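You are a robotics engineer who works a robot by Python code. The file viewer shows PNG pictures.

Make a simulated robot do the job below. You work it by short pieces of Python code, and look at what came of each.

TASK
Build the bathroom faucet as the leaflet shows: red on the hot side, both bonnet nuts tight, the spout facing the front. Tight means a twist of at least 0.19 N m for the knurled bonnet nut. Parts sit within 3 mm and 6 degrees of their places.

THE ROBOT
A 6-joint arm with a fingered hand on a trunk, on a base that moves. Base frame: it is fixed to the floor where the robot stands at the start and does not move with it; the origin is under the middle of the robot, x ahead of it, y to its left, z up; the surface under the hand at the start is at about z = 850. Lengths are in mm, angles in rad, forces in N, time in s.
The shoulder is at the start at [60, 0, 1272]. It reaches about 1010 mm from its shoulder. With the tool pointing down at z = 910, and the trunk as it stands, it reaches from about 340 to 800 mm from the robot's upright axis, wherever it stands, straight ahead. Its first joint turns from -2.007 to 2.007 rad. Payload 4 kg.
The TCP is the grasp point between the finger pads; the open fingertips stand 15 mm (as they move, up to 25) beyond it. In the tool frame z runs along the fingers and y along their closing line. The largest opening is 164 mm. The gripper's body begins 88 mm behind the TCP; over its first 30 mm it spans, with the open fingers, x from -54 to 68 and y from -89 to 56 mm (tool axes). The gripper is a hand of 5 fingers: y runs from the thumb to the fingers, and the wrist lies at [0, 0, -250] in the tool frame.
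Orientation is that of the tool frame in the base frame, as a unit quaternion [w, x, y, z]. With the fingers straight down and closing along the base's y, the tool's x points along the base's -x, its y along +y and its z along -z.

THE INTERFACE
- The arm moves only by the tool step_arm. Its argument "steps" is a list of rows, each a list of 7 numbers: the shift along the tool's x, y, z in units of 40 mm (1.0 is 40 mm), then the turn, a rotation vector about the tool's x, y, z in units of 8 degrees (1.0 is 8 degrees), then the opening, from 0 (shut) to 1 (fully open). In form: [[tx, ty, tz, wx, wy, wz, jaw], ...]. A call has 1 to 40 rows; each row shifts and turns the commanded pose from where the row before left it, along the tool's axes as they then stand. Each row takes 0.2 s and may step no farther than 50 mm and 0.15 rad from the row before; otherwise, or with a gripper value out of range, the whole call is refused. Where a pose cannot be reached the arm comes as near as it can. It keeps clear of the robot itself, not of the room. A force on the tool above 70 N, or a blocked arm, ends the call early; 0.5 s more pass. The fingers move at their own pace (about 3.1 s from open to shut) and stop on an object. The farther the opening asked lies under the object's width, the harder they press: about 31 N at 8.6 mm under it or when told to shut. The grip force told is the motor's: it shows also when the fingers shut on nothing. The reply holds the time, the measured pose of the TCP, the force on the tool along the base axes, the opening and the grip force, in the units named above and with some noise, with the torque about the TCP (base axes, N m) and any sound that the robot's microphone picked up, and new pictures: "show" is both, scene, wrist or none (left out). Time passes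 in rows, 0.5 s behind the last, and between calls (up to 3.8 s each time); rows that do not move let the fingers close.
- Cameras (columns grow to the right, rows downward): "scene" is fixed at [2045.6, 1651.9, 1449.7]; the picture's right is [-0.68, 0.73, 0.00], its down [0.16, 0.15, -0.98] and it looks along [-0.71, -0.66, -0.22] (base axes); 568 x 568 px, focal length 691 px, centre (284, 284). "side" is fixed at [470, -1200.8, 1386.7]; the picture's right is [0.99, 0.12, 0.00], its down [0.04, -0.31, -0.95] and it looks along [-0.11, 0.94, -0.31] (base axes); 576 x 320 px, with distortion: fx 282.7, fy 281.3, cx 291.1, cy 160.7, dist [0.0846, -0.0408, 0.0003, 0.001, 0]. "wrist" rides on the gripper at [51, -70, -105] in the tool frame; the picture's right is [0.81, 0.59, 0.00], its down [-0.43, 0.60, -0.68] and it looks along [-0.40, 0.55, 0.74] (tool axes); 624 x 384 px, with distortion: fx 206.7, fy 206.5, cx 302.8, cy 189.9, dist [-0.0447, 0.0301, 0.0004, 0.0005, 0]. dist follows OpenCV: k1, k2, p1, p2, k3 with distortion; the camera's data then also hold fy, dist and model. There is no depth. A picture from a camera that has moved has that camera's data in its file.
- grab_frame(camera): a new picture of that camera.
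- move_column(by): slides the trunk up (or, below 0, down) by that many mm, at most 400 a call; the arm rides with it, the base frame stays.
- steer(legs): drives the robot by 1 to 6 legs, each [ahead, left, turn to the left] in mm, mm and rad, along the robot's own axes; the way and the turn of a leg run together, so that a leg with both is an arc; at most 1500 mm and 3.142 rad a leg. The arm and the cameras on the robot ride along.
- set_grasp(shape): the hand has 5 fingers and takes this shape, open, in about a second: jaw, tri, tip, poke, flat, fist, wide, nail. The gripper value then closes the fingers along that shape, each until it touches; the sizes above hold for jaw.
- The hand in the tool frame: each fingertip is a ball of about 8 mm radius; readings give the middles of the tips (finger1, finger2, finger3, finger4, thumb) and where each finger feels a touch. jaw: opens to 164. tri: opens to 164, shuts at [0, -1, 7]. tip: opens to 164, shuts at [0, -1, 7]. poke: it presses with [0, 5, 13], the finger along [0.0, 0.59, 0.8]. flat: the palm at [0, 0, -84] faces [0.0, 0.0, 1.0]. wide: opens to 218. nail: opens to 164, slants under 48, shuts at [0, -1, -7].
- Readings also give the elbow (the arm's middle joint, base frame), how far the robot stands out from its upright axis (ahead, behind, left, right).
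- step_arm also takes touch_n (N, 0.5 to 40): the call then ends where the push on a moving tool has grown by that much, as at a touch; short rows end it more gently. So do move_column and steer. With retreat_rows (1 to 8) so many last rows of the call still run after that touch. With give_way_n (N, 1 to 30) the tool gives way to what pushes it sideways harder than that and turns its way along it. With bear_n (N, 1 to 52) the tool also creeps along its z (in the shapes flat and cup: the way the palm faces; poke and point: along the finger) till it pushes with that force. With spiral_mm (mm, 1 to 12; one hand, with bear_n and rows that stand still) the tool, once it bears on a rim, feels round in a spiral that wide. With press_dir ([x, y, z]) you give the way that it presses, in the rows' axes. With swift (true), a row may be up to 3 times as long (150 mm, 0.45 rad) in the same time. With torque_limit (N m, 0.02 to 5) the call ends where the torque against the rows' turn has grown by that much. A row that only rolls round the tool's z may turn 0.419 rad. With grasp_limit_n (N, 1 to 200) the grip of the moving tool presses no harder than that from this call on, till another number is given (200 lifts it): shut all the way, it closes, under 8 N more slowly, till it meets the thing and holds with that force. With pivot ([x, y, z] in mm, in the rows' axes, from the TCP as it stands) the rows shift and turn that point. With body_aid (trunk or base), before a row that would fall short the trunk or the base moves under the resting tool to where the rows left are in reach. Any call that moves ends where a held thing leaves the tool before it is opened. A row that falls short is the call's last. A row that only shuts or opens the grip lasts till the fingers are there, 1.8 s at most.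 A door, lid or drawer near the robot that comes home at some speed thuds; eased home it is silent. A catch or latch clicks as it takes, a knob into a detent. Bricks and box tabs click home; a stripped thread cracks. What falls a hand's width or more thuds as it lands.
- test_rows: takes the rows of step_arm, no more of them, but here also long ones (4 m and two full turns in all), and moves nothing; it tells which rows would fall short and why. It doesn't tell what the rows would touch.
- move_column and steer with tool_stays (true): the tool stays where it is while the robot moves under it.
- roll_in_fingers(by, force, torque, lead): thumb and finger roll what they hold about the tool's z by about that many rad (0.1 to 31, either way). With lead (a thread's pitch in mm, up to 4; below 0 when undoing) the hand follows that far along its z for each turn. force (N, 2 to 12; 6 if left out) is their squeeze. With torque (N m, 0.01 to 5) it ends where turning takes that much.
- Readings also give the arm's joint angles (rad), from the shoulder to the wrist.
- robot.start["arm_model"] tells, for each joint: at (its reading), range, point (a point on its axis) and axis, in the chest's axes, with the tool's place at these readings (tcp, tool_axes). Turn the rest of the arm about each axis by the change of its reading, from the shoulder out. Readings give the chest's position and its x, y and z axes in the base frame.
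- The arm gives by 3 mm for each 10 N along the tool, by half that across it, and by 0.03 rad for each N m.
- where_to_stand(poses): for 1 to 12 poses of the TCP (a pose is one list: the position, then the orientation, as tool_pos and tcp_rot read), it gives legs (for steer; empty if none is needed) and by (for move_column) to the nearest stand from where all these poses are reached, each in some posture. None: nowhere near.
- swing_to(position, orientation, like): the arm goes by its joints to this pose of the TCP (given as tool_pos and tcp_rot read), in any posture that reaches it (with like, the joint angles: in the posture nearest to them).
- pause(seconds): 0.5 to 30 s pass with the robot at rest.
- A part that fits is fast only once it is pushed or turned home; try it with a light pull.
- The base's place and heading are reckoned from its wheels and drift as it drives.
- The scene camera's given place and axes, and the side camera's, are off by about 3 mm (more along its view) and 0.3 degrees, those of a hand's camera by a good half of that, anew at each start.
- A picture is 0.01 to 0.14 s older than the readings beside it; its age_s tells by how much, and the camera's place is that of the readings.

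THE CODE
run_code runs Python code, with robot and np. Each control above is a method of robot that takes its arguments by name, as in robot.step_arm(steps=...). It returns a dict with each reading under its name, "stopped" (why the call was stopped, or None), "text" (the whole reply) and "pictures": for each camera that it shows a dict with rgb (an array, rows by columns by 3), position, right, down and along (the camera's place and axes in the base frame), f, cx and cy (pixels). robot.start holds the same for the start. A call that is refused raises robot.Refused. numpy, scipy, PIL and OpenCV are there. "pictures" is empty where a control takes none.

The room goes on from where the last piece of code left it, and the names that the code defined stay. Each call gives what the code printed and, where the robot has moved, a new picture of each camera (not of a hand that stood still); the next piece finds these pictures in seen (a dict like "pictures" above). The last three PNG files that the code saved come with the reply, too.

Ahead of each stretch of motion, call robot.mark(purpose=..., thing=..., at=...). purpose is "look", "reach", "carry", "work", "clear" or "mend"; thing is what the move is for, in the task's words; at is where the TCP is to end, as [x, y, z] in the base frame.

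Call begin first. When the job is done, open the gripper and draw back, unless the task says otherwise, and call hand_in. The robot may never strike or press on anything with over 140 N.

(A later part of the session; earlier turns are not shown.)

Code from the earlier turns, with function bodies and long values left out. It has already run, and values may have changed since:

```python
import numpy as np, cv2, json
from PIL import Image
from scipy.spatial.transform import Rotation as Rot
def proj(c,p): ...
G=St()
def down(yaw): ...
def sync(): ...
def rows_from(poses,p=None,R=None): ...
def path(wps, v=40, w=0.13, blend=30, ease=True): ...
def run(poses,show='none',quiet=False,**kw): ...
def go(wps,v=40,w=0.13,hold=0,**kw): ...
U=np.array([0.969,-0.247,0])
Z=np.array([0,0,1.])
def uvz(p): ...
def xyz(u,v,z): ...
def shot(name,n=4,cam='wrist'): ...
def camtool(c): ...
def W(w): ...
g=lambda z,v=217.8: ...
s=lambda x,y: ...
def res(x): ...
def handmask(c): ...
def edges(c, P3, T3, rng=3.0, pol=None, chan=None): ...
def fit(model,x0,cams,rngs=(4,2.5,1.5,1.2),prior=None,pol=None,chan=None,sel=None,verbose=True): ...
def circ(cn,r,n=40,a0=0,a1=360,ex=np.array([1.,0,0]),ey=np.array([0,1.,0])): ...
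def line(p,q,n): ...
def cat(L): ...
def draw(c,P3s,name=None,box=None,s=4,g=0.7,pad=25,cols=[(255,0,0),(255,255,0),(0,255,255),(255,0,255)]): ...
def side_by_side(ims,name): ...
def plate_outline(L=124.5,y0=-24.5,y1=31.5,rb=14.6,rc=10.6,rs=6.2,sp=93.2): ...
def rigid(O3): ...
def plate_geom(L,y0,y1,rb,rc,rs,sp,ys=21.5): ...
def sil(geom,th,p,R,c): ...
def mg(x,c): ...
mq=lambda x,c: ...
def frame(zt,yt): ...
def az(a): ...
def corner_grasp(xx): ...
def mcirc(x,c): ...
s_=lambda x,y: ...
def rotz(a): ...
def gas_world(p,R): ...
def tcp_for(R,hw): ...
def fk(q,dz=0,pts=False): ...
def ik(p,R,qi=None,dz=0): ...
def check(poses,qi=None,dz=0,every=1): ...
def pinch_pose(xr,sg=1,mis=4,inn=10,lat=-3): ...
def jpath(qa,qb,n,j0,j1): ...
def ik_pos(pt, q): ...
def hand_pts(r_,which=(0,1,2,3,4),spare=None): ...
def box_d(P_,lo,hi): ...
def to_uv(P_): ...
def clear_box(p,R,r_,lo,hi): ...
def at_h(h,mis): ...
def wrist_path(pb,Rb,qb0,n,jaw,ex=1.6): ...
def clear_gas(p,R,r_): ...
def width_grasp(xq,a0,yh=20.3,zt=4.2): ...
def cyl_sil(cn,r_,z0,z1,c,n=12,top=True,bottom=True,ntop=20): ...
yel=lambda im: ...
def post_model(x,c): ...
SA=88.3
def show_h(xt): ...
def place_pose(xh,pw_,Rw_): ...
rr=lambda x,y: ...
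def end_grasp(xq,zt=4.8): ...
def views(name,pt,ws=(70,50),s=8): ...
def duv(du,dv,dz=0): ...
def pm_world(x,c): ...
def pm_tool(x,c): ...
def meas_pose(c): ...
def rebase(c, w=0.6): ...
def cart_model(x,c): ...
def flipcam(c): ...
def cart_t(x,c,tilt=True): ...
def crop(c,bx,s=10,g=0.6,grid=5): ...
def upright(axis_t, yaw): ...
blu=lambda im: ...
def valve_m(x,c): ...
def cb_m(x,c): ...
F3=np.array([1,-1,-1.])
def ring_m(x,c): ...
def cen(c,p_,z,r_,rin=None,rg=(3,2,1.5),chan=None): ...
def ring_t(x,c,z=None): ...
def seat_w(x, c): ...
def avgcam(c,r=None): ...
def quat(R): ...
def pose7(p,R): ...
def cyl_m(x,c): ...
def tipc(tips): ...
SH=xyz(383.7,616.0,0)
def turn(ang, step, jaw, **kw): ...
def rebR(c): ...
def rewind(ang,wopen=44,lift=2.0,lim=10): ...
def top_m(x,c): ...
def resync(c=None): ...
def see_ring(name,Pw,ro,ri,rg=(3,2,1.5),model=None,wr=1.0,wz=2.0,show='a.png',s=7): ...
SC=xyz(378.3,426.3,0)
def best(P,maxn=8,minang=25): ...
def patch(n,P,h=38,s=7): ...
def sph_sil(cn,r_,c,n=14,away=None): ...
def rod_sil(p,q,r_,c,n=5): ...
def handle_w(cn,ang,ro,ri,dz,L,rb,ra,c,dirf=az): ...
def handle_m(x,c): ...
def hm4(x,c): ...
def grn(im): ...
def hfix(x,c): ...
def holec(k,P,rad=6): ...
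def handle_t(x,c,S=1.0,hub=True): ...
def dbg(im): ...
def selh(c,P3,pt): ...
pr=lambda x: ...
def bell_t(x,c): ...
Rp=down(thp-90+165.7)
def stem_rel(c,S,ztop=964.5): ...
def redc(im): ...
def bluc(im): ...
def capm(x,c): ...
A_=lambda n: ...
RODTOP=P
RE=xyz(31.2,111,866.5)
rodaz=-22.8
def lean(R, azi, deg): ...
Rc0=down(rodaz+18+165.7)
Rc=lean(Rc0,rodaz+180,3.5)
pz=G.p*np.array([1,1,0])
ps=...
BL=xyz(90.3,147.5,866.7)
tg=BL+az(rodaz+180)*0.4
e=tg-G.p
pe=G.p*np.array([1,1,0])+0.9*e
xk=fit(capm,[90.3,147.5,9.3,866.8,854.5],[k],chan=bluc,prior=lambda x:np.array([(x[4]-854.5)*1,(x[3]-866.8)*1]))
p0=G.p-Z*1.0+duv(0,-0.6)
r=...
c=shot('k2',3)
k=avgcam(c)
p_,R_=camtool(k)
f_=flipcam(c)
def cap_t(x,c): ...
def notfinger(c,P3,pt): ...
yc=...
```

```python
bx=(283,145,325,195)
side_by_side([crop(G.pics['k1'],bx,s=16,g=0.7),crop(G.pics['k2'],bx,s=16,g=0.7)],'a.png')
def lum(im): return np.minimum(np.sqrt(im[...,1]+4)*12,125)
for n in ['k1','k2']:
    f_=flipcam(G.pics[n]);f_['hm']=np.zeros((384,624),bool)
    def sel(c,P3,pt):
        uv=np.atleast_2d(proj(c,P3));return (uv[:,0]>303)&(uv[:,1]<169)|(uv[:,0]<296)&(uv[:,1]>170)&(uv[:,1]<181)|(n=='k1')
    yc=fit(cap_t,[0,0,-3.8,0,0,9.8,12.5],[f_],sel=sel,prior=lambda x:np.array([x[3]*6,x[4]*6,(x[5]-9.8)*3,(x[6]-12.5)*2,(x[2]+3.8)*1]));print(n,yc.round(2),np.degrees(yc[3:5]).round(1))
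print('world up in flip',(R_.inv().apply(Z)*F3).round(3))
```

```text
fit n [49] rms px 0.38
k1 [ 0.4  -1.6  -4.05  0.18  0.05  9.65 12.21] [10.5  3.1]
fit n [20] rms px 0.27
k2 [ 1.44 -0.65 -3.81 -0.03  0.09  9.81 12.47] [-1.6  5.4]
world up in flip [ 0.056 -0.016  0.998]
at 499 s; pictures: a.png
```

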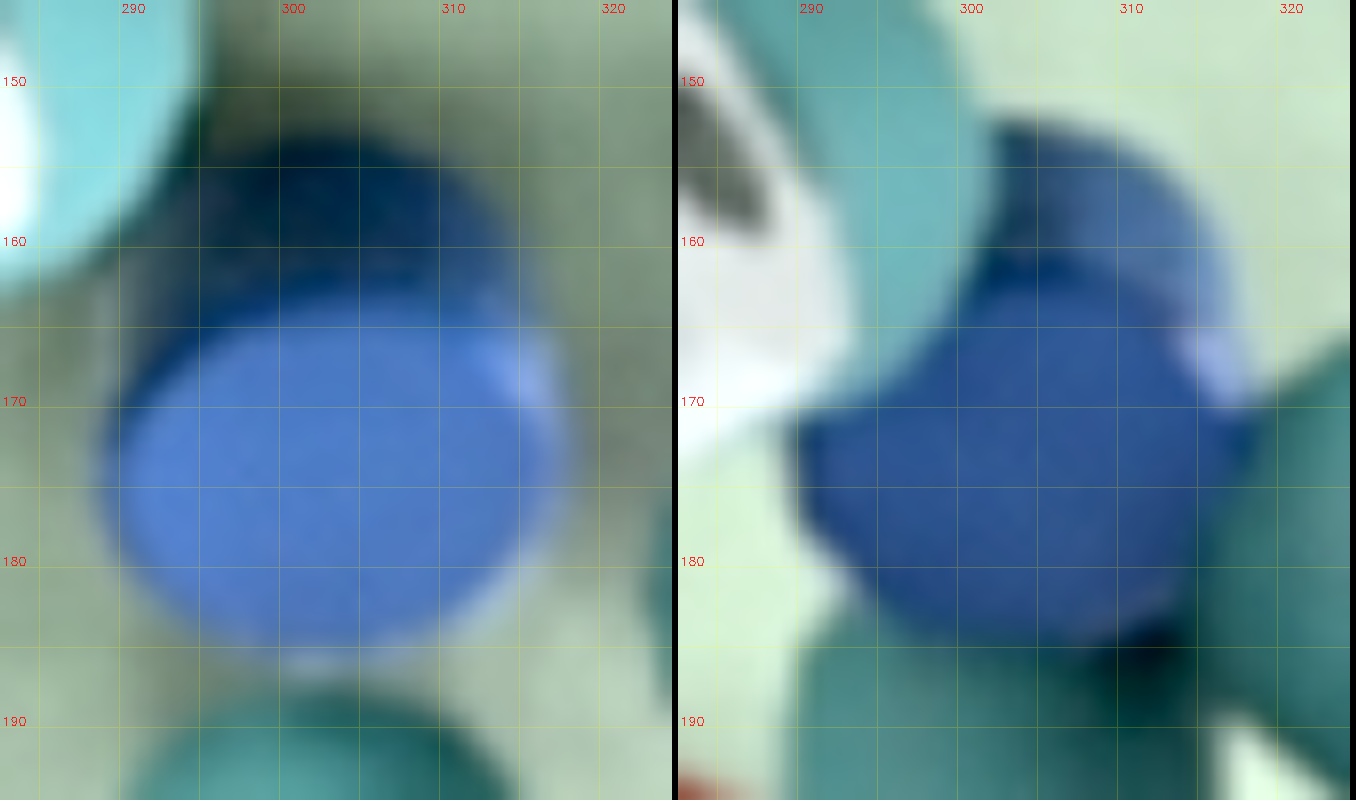

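```python
Rq=lean(Rc0,rodaz+180,2.5)
cb=np.array([1.0,0.2,16.3])
tgp=SC-Rq.apply(cb)*np.array([1,1,0]);print(uvz(tgp))
pz=G.p*np.array([1,1,0])
ps=path([(pz+Z*982,G.R,0,30),(xyz(130,190,1005),Rq,0),(tgp+duv(-22,-24,1030),Rq,0),(tgp+Z*1024,Rq,0,12)])
print(len(ps),robot.test_rows(steps=rows_from(ps))['text'][:60])
r=run(ps)
c,cs=views('k3',SC+Z*995+duv(30,0),ws=(35,28),s=14)
k=avgcam(c);p_,R_=camtool(k)
print('tool',uvz(p_))
Sx=uvz(SC)
Hm=[Sx[0],Sx[1],982.5,SA,10]
def hfix(x,c): return handle_w(xyz(x[0],x[1],x[2]),x[3],x[4],0.4*x[4],0.78*x[4],2.43*x[4],0.51*x[4],0.34*x[4],c)
f_=flipcam(c)
im1=draw(k,[hfix(Hm,k)[0],cyl_sil(SC,3.6,982.5,993,k,n=4,ntop=8)[0],circ(SC+Z*964.5,21.3,30)[0]],None,s=11,pad=12,g=0.8)
Image.fromarray(im1).save('c.png')
```

```text
[376.7 426.8   0. ]
16 every row is in reach
fingertips at the last pose, as now be
{'t': 503.2, 'stopped': None, 'tool_pos': [933.2, 167.1, 1025.1], 'wrist_force': [-0.5, 0.0, 0.0], 'wrist_torque': [0.06, 0.01, -0.01], 'grip_width': 16.2, 'finger_force': 10.1}
   yaw/tilt [160.8   2.7   0.7] joints [0.546, 0.182, 0.0, 2.054, -0.012, 0.953, -2.054]
    touch : [None, [5.9, 7.8, 6.4], [-4.7, 6.7, 5.4], None, [0.4, -10.6, 5.8]]
    joints allow a turn about the tool's z of : [5.061, -0.873]
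tool [ 376.8  427.6 1024.6]
at 503 s; pictures: scene, wrist, side, a.png, b.png, c.png
```

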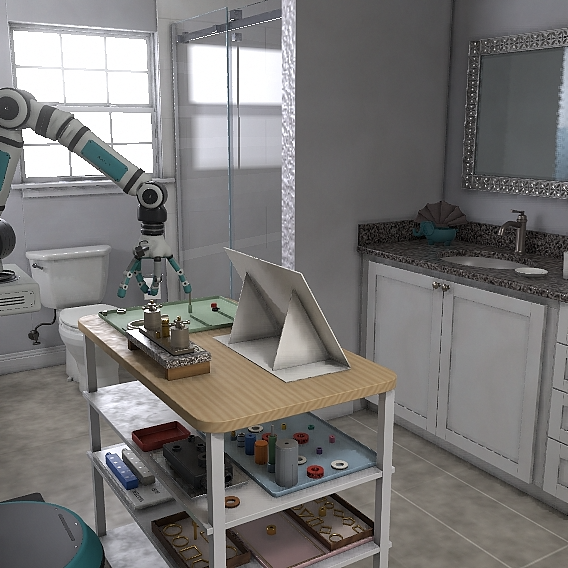

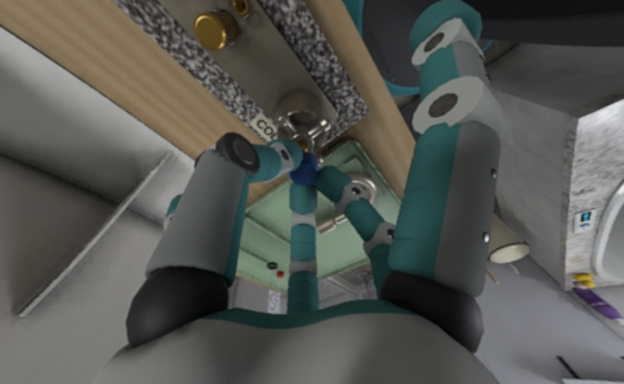

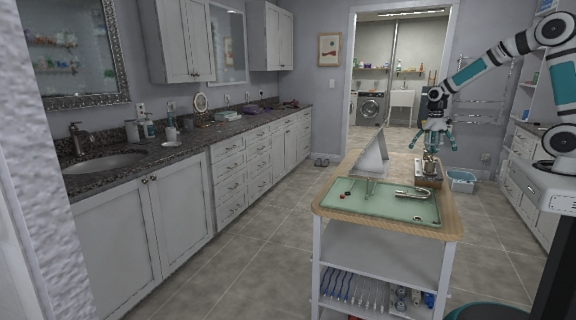

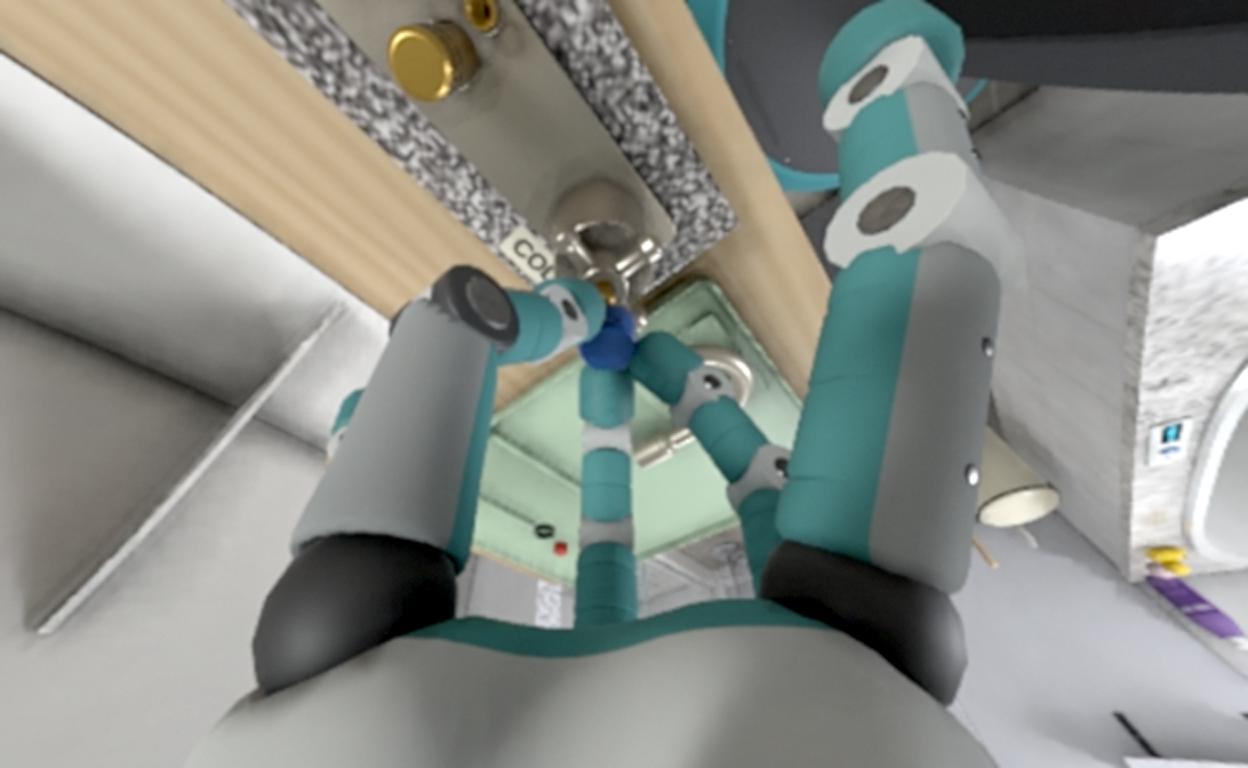

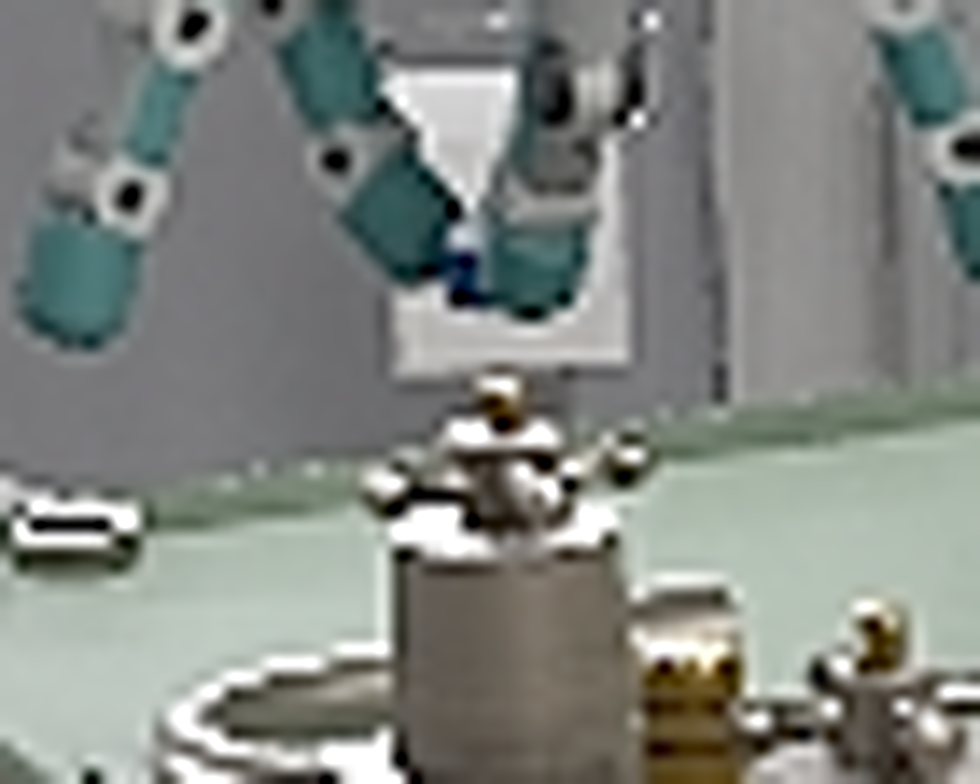

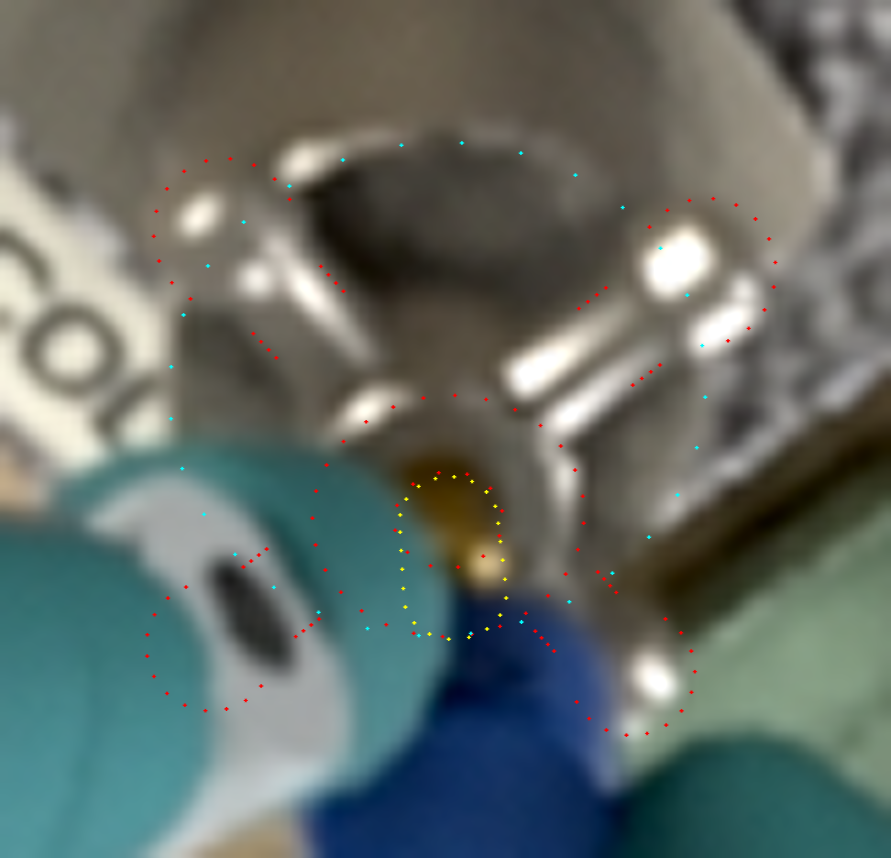

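```python
def capdraw(cbv,lean_deg=2.0):
    ez=np.array([np.sin(np.radians(lean_deg)),0,np.cos(np.radians(lean_deg))])
    top_=np.array(cbv)*F3+ez*12.5
    return cap_t([*top_,0,np.radians(lean_deg),9.8,12.5],f_)[0]
Sx=uvz(SC+1.0*az(49))
def hfix(x,c): return handle_w(xyz(x[0],x[1],x[2]),x[3],x[4],0.4*x[4],0.78*x[4],2.43*x[4],0.51*x[4],0.34*x[4],c)
im1=draw(k,[hfix([Sx[0],Sx[1],982.5,SA,10],k)[0],circ(xyz(Sx[0],Sx[1],964.5),21.3,30)[0]],None,box=(275,105,335,190),s=11,g=0.8)
im2=draw(f_,[capdraw(cb)],None,box=(280,140,330,195),s=14,g=0.7)
side_by_side([im1,im2],'a.png')
print('cap bottom',uvz(p_+R_.apply(cb)),'stem',Sx)
```

```text
cap bottom [ 378.5  427.  1008.4] stem [378.9 427.    0. ]
at 503 s; pictures: a.png
```

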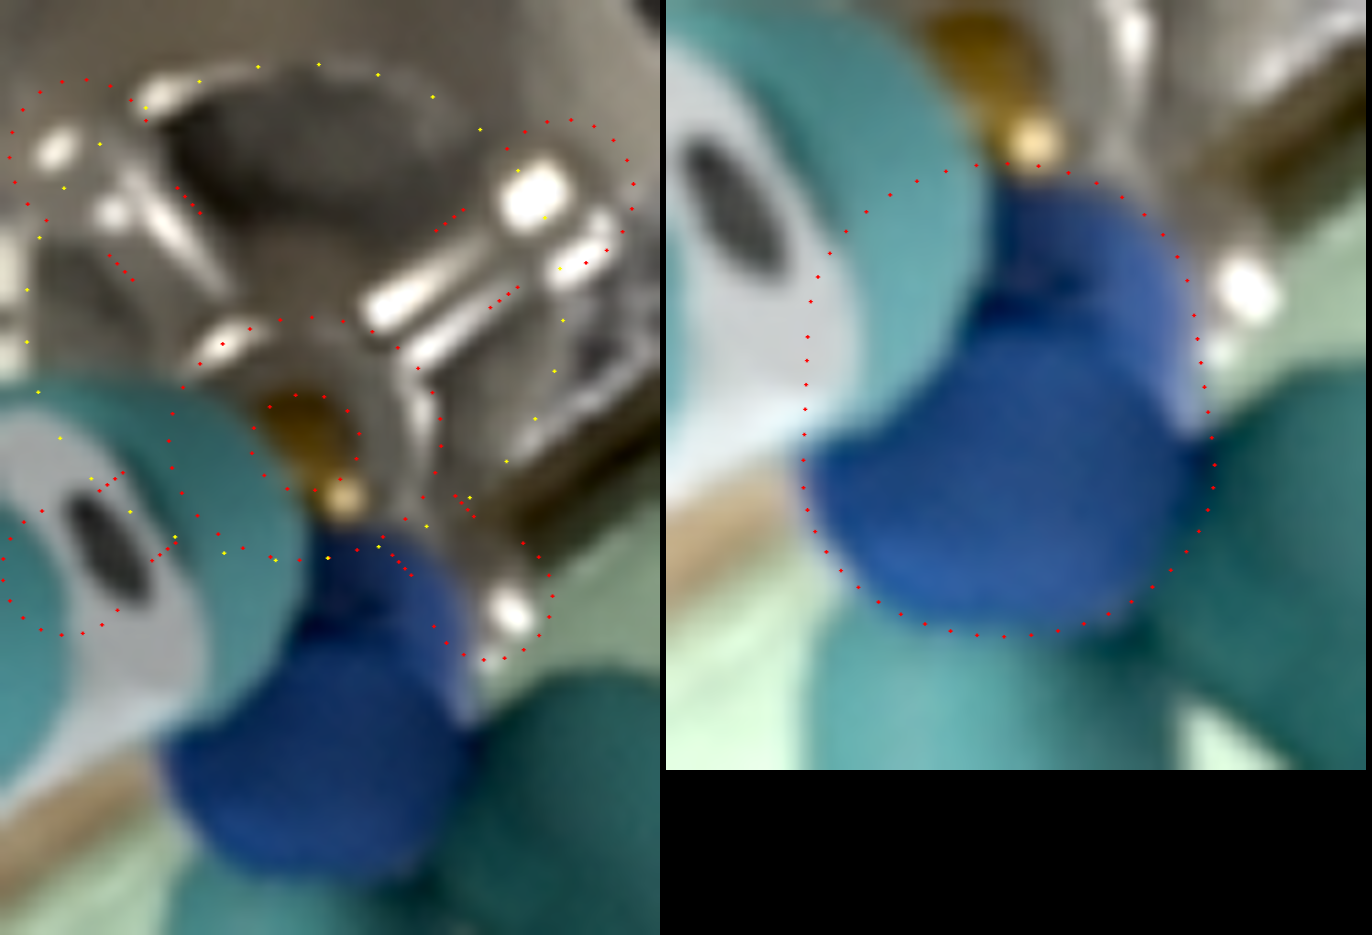

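```python
resync(c)
p0=G.p*np.array([1,1,0])+duv(0.4,0.1)
r=go([(p0+Z*1013,Rq,0,6),(p0+Z*995,Rq,0,3)],touch_n=3)
print(uvz(G.p))
c=shot('k4',3);cs=shot('k4s',3,'scene');q=proj(cs,SC+Z*990+duv(30,0))
side_by_side([crop(c,(270,125,340,200),s=10,g=0.8,grid=10),crop(cs,(int(q[0]-20),int(q[1]-20),int(q[0]+22),int(q[1]+22)),s=16,g=0.8,grid=10)],'a.png')
```

```text
{'t': 505.7, 'stopped': "stopped in row 9: the force on the tool changed by as much as was asked; the commanded pose now lies on the row's line, as far along as the tool got", 'tool_pos': [933.3, 167.3, 1000.0], 'wrist_force': [0.2, 0.6, -0.1], 'wrist_torque': [0.02, 0.03, 0.03], 'grip_width': 16.6, 'finger_force': 10.1}
   yaw/tilt [160.8   2.4   0.4] joints [0.546, 0.218, 0.0, 2.084, -0.014, 0.88, -2.051]
    touch : [None, [6.2, 8.5, 5.8], [-4.7, 7.2, 6.3], None, [-0.2, -10.0, 5.8]]
    joints allow a turn about the tool's z of : [5.061, -0.873]
    heard : snap
    stopped in row 9 : the force on the tool changed by as much as was asked; the commanded pose now lies on the row's line, as far along as the tool got
[ 376.1  428.5 1000. ]
at 506 s; pictures: scene, wrist, side, a.png
```

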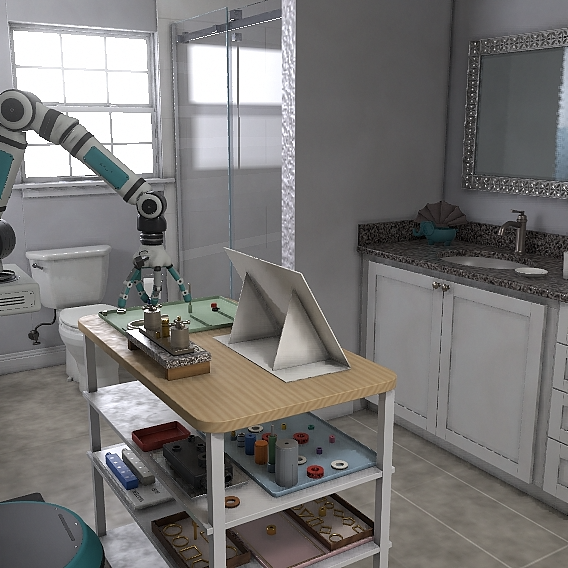

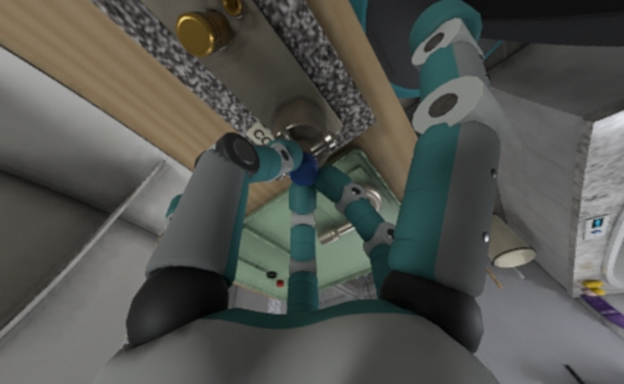

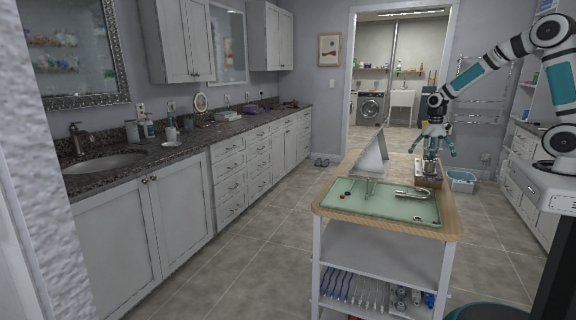

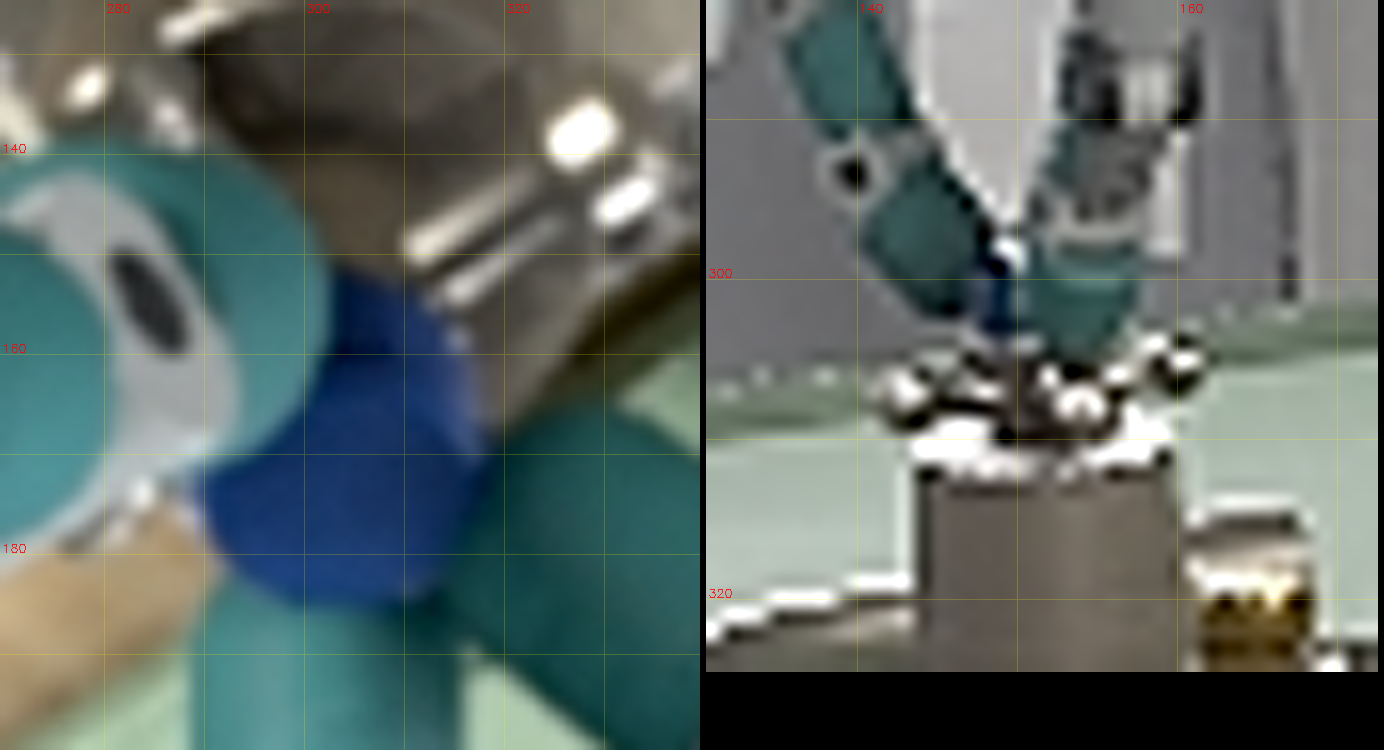

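```python
robot.mark(purpose='work',thing='blue cap',at=[float(G.p[0]),float(G.p[1]),1001.])
z0=G.p[2];p0=G.p.copy()
r=run([(p0+Z*0.6*i,G.R,0) for i in (1,2,3)]+[(p0+Z*1.8,G.R,0)]*2)
c=shot('k5',3)
side_by_side([crop(G.pics['k4'],(270,125,340,200),s=10,g=0.8,grid=10),crop(c,(270,125,340,200),s=10,g=0.8,grid=10)],'a.png')
```

```text
{'t': 506.9, 'stopped': None, 'tool_pos': [933.6, 166.2, 999.5], 'wrist_force': [0.4, -0.1, -2.8], 'wrist_torque': [-0.04, -0.01, -0.01], 'grip_width': 16.3, 'finger_force': 9.8}
   yaw/tilt [160.8   2.2   0.8] joints [0.552, 0.22, 0.0, 2.079, -0.003, 0.883, -2.063]
    mean force : [0.26, -0.57, -1.67]
    touch : [None, [6.1, 8.3, 6.4], [-5.2, 7.4, 7.5], None, [0.0, -9.9, 5.4]]
    joints allow a turn about the tool's z of : [5.061, -0.873]
at 507 s; pictures: scene, wrist, side, a.png
```

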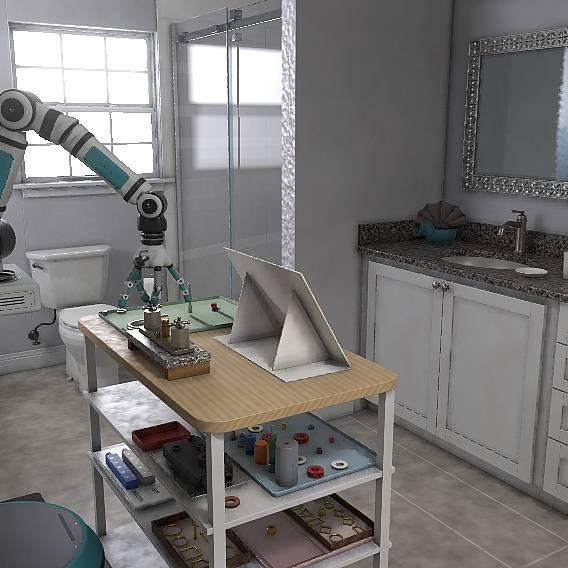

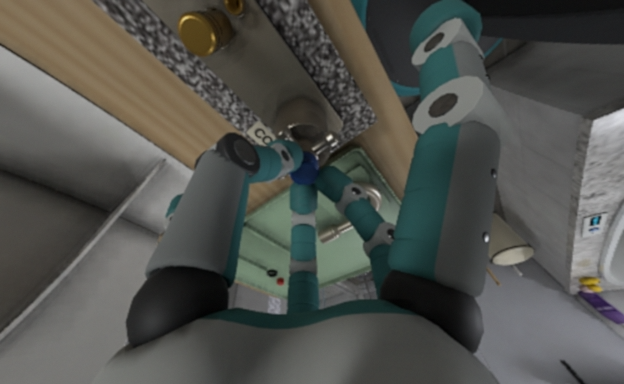

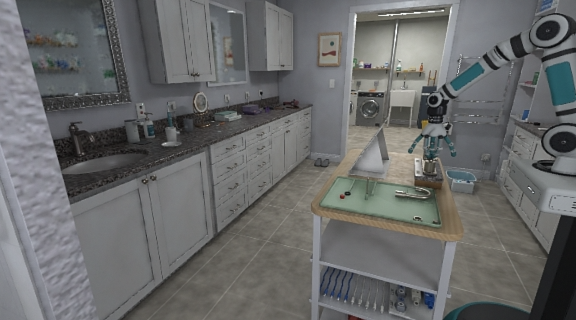

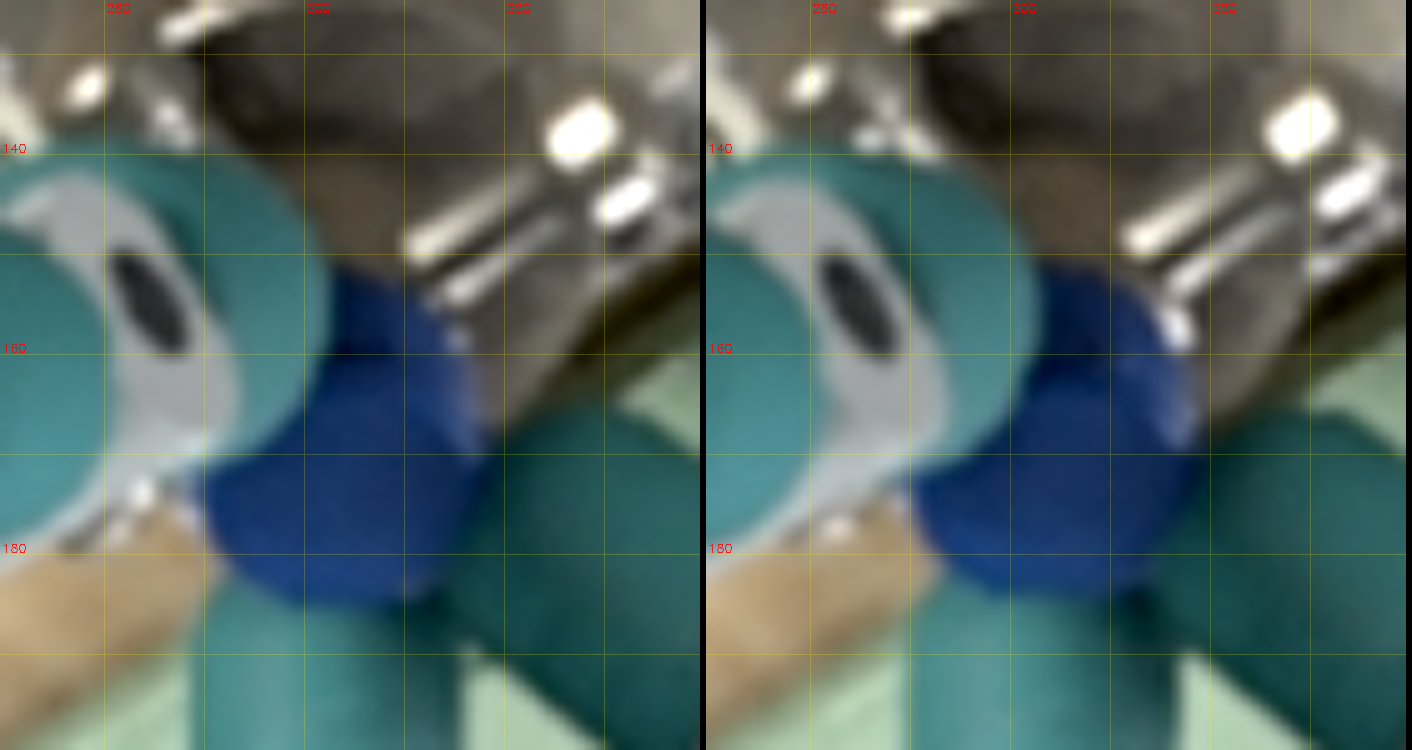

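```python
robot.mark(purpose='clear',thing='blue cap',at=[float(G.p[0]),float(G.p[1]),1025.])
r=run([(G.p.copy(),G.R,W(31))],grasp_limit_n=200,quiet=True);print(r['grip_width'],r['touch'],r['wrist_force'],uvz(r['tool_pos']))
assert r['grip_width']>26
sync();pz=G.p*np.array([1,1,0])
Rr_=down(184.7);tg=RE*np.array([1,1,0])+Z*870
robot.mark(purpose='reach',thing='red cap',at=[float(v) for v in tg])
ps=path([(pz+Z*1022,G.R,W(31),20),(xyz(300,350,1020),down(165),W(31)),(xyz(72,132,976),Rr_,W(31)),(tg+duv(3,2,55),Rr_,W(31),30),(tg+Z*35,Rr_,W(31),12)])
print(len(ps),robot.test_rows(steps=rows_from(ps))['text'][:60])
r=run(ps)
c,cs=views('k6',SC+Z*975+duv(30,0),ws=(45,30),s=12)
k=avgcam(c);p_,R_=camtool(k)
xk=fit(capm,[31.2,111,9.8,866.5,854.5],[k],chan=redc,prior=lambda x:np.array([(x[4]-854.5)*1,(x[3]-866.6)*1]));print(xk.round(1),'tool',uvz(p_))
draw(k,[capm(xk,k)[0]],'c.png',s=6,pad=30,g=0.8)
```

```text
Traceback (most recent call last):
  File "code208", line 2, in <module>
    r=run([(G.p.copy(),G.R,W(31))],grasp_limit_n=200,quiet=True);print(r['grip_width'],r['touch'],r['wrist_force'],uvz(r['tool_pos']))
                                                                                       ~^^^^^^^^^
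KeyError: 'touch'
at 508 s; pictures: scene, wrist, side
```

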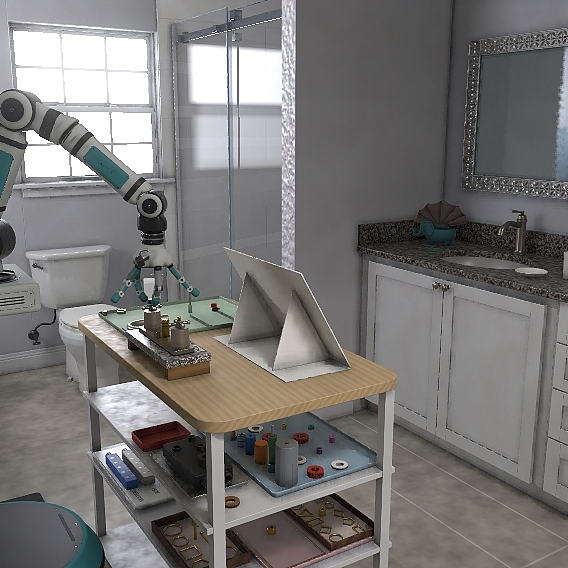

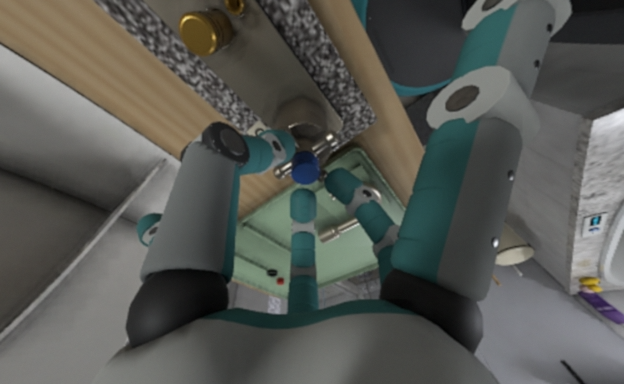

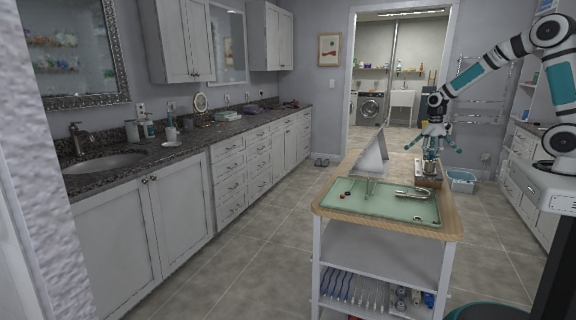

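```python
r=G.last;print(r['grip_width'],r['wrist_force'],uvz(r['tool_pos']))
c=shot('k5b',3);resync(c);pz=G.p*np.array([1,1,0])
Rr_=down(184.7);tg=RE*np.array([1,1,0])+Z*870
robot.mark(purpose='reach',thing='red cap',at=[float(v) for v in tg])
ps=path([(pz+Z*1022,G.R,W(31),20),(xyz(300,350,1020),down(165),W(31)),(xyz(72,132,976),Rr_,W(31)),(tg+duv(3,2,55),Rr_,W(31),30),(tg+Z*35,Rr_,W(31),12)])
print(len(ps),robot.test_rows(steps=rows_from(ps))['text'][:60])
r=run(ps)
c,cs=views('k6',SC+Z*975+duv(30,0),ws=(45,30),s=12)
k=avgcam(c);p_,R_=camtool(k)
xk=fit(capm,[31.2,111,9.8,866.5,854.5],[k],chan=redc,prior=lambda x:np.array([(x[4]-854.5)*1,(x[3]-866.6)*1]));print(xk.round(1),'tool',uvz(p_))
draw(k,[capm(xk,k)[0]],'c.png',s=6,pad=30,g=0.8)
```

```text
31.4 [0.4, 0.3, 0.5] [ 377.3  428.  1000.7]
17 every row is in reach
fingertips at the last pose, as now be
{'t': 512.8, 'stopped': None, 'tool_pos': [519.8, -56.7, 905.9], 'wrist_force': [-0.6, 0.1, 0.1], 'wrist_torque': [0.01, 0.0, 0.01], 'grip_width': 32.2, 'finger_force': 0.0}
   yaw/tilt [-175.4    0.1   -0.3] joints [-0.143, 1.063, 0.0, 0.939, -0.005, 1.138, -1.784]
    joints allow a turn about the tool's z of : [4.712, -1.222]
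fit n [39] rms px 0.18
[ 30.2 109.9   9.1 866.4 854.7] tool [ 30.6 108.9 905.3]
at 513 s; pictures: scene, wrist, side, a.png, b.png, c.png
```

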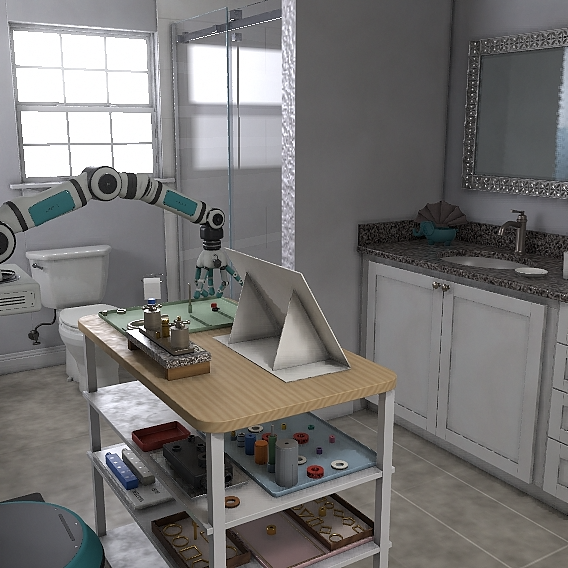

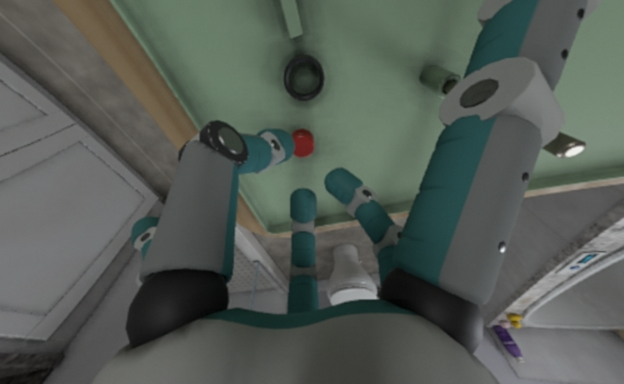

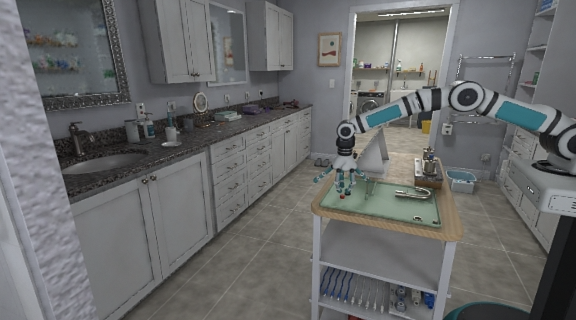

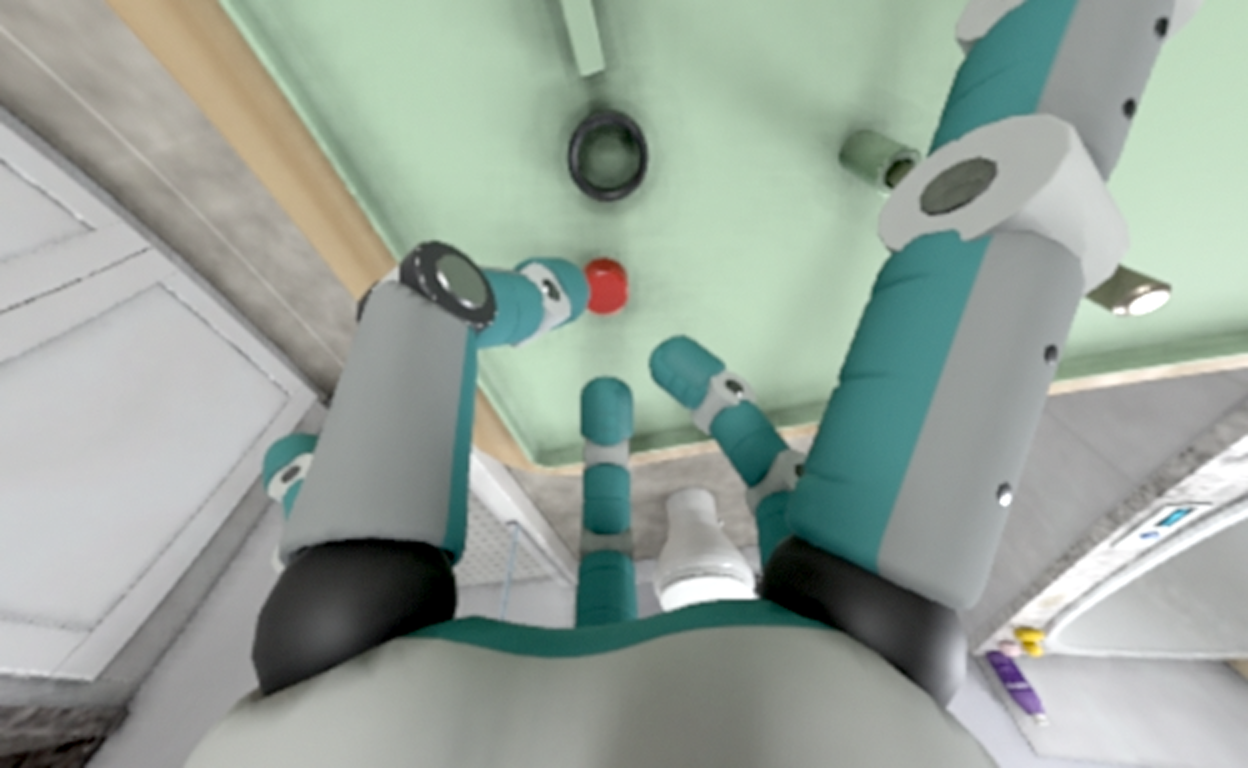

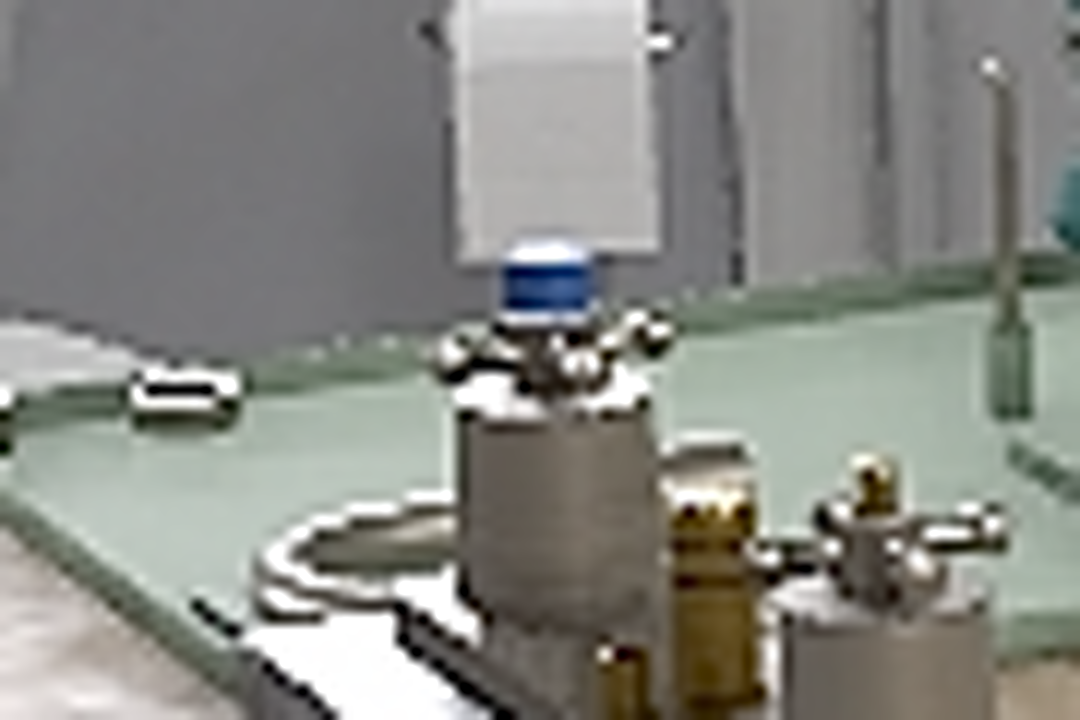

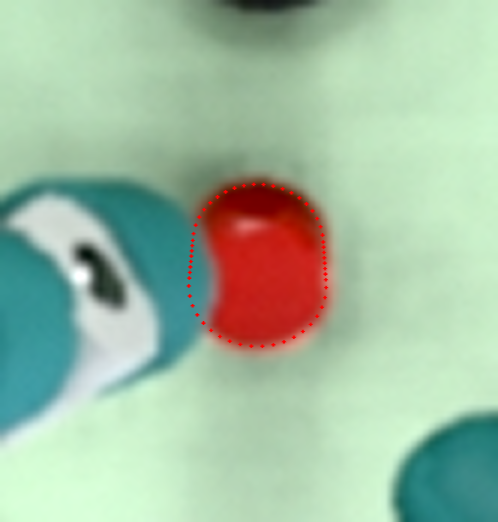

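```python
resync(c)
tg=xyz(30.3,110.1,0);e=tg-G.p;e[2]=0;pe=G.p*np.array([1,1,0])+0.9*e
r=go([(pe+Z*885,Rr_,W(31),10),(pe+Z*871.0,Rr_,W(31),5)],touch_n=2.5)
c=shot('k7',3);k=avgcam(c);p_,R_=camtool(k)
xk=fit(capm,[30.3,110.1,9.5,866.6,854.5],[k],chan=redc,prior=lambda x:np.array([(x[4]-854.5)*1,(x[3]-866.6)*1]));print(xk.round(1),'tool',uvz(p_))
d=xyz(xk[0],xk[1],0)-p_;d[2]=0
if np.linalg.norm(d)<2.5 and 868.5<p_[2]<871.6:
    r=run([(G.p.copy(),G.R,0)]*2,grasp_limit_n=10)
    robot.mark(purpose='carry',thing='red cap',at=[float(SH[0]),float(SH[1]),999.])
    if r['grip_width']>15:
        r=go([(G.p+Z*12,G.R,0,6),(G.p+Z*35,G.R,0,14)])
    c=shot('k8',3)
    side_by_side([crop(G.pics['k7'],bx,s=16,g=0.7),crop(G.pics['k8'],bx,s=16,g=0.7)],'a.png')
```

```text
{'t': 514.6, 'stopped': None, 'tool_pos': [521.2, -55.9, 870.6], 'wrist_force': [0.0, -0.3, -0.2], 'wrist_torque': [-0.02, 0.01, 0.0], 'grip_width': 32.2, 'finger_force': 0.1}
   yaw/tilt [-175.    -0.1   -0. ] joints [-0.14, 1.108, 0.0, 0.949, 0.002, 1.08, -1.799]
    joints allow a turn about the tool's z of : [4.712, -1.222]
fit n [44] rms px 0.37
[ 29.9 108.8   9.2 866.7 854.4] tool [ 31.3 109.9 870.3]
{'t': 516.5, 'stopped': None, 'tool_pos': [521.1, -55.8, 870.7], 'wrist_force': [-0.8, 1.0, -0.4], 'wrist_torque': [0.03, -0.02, 0.0], 'grip_width': 15.2, 'finger_force': 10.6}
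   yaw/tilt [-175.    -0.1   -0. ] joints [-0.14, 1.108, 0.0, 0.949, 0.002, 1.08, -1.799]
    mean force : [-0.09, -0.09, 0.13]
    touch : [None, [5.3, 8.2, 5.1], [-6.4, 7.4, 5.6], None, [-0.1, -9.5, 6.2]]
    joints allow a turn about the tool's z of : [4.712, -1.222]
{'t': 518.0, 'stopped': None, 'tool_pos': [519.4, -55.5, 905.4], 'wrist_force': [-0.9, -0.1, -0.7], 'wrist_torque': [0.02, 0.01, 0.02], 'grip_width': 15.2, 'finger_force': 9.1}
   yaw/tilt [-175.    -0.1   -0. ] joints [-0.14, 1.059, 0.0, 0.948, 0.002, 1.129, -1.799]
    touch : [None, [5.1, 7.5, 5.6], [-6.5, 7.9, 6.0], None, [0.2, -9.8, 6.6]]
    joints allow a turn about the tool's z of : [4.712, -1.222]
at 518 s; pictures: scene, wrist, side, a.png
```

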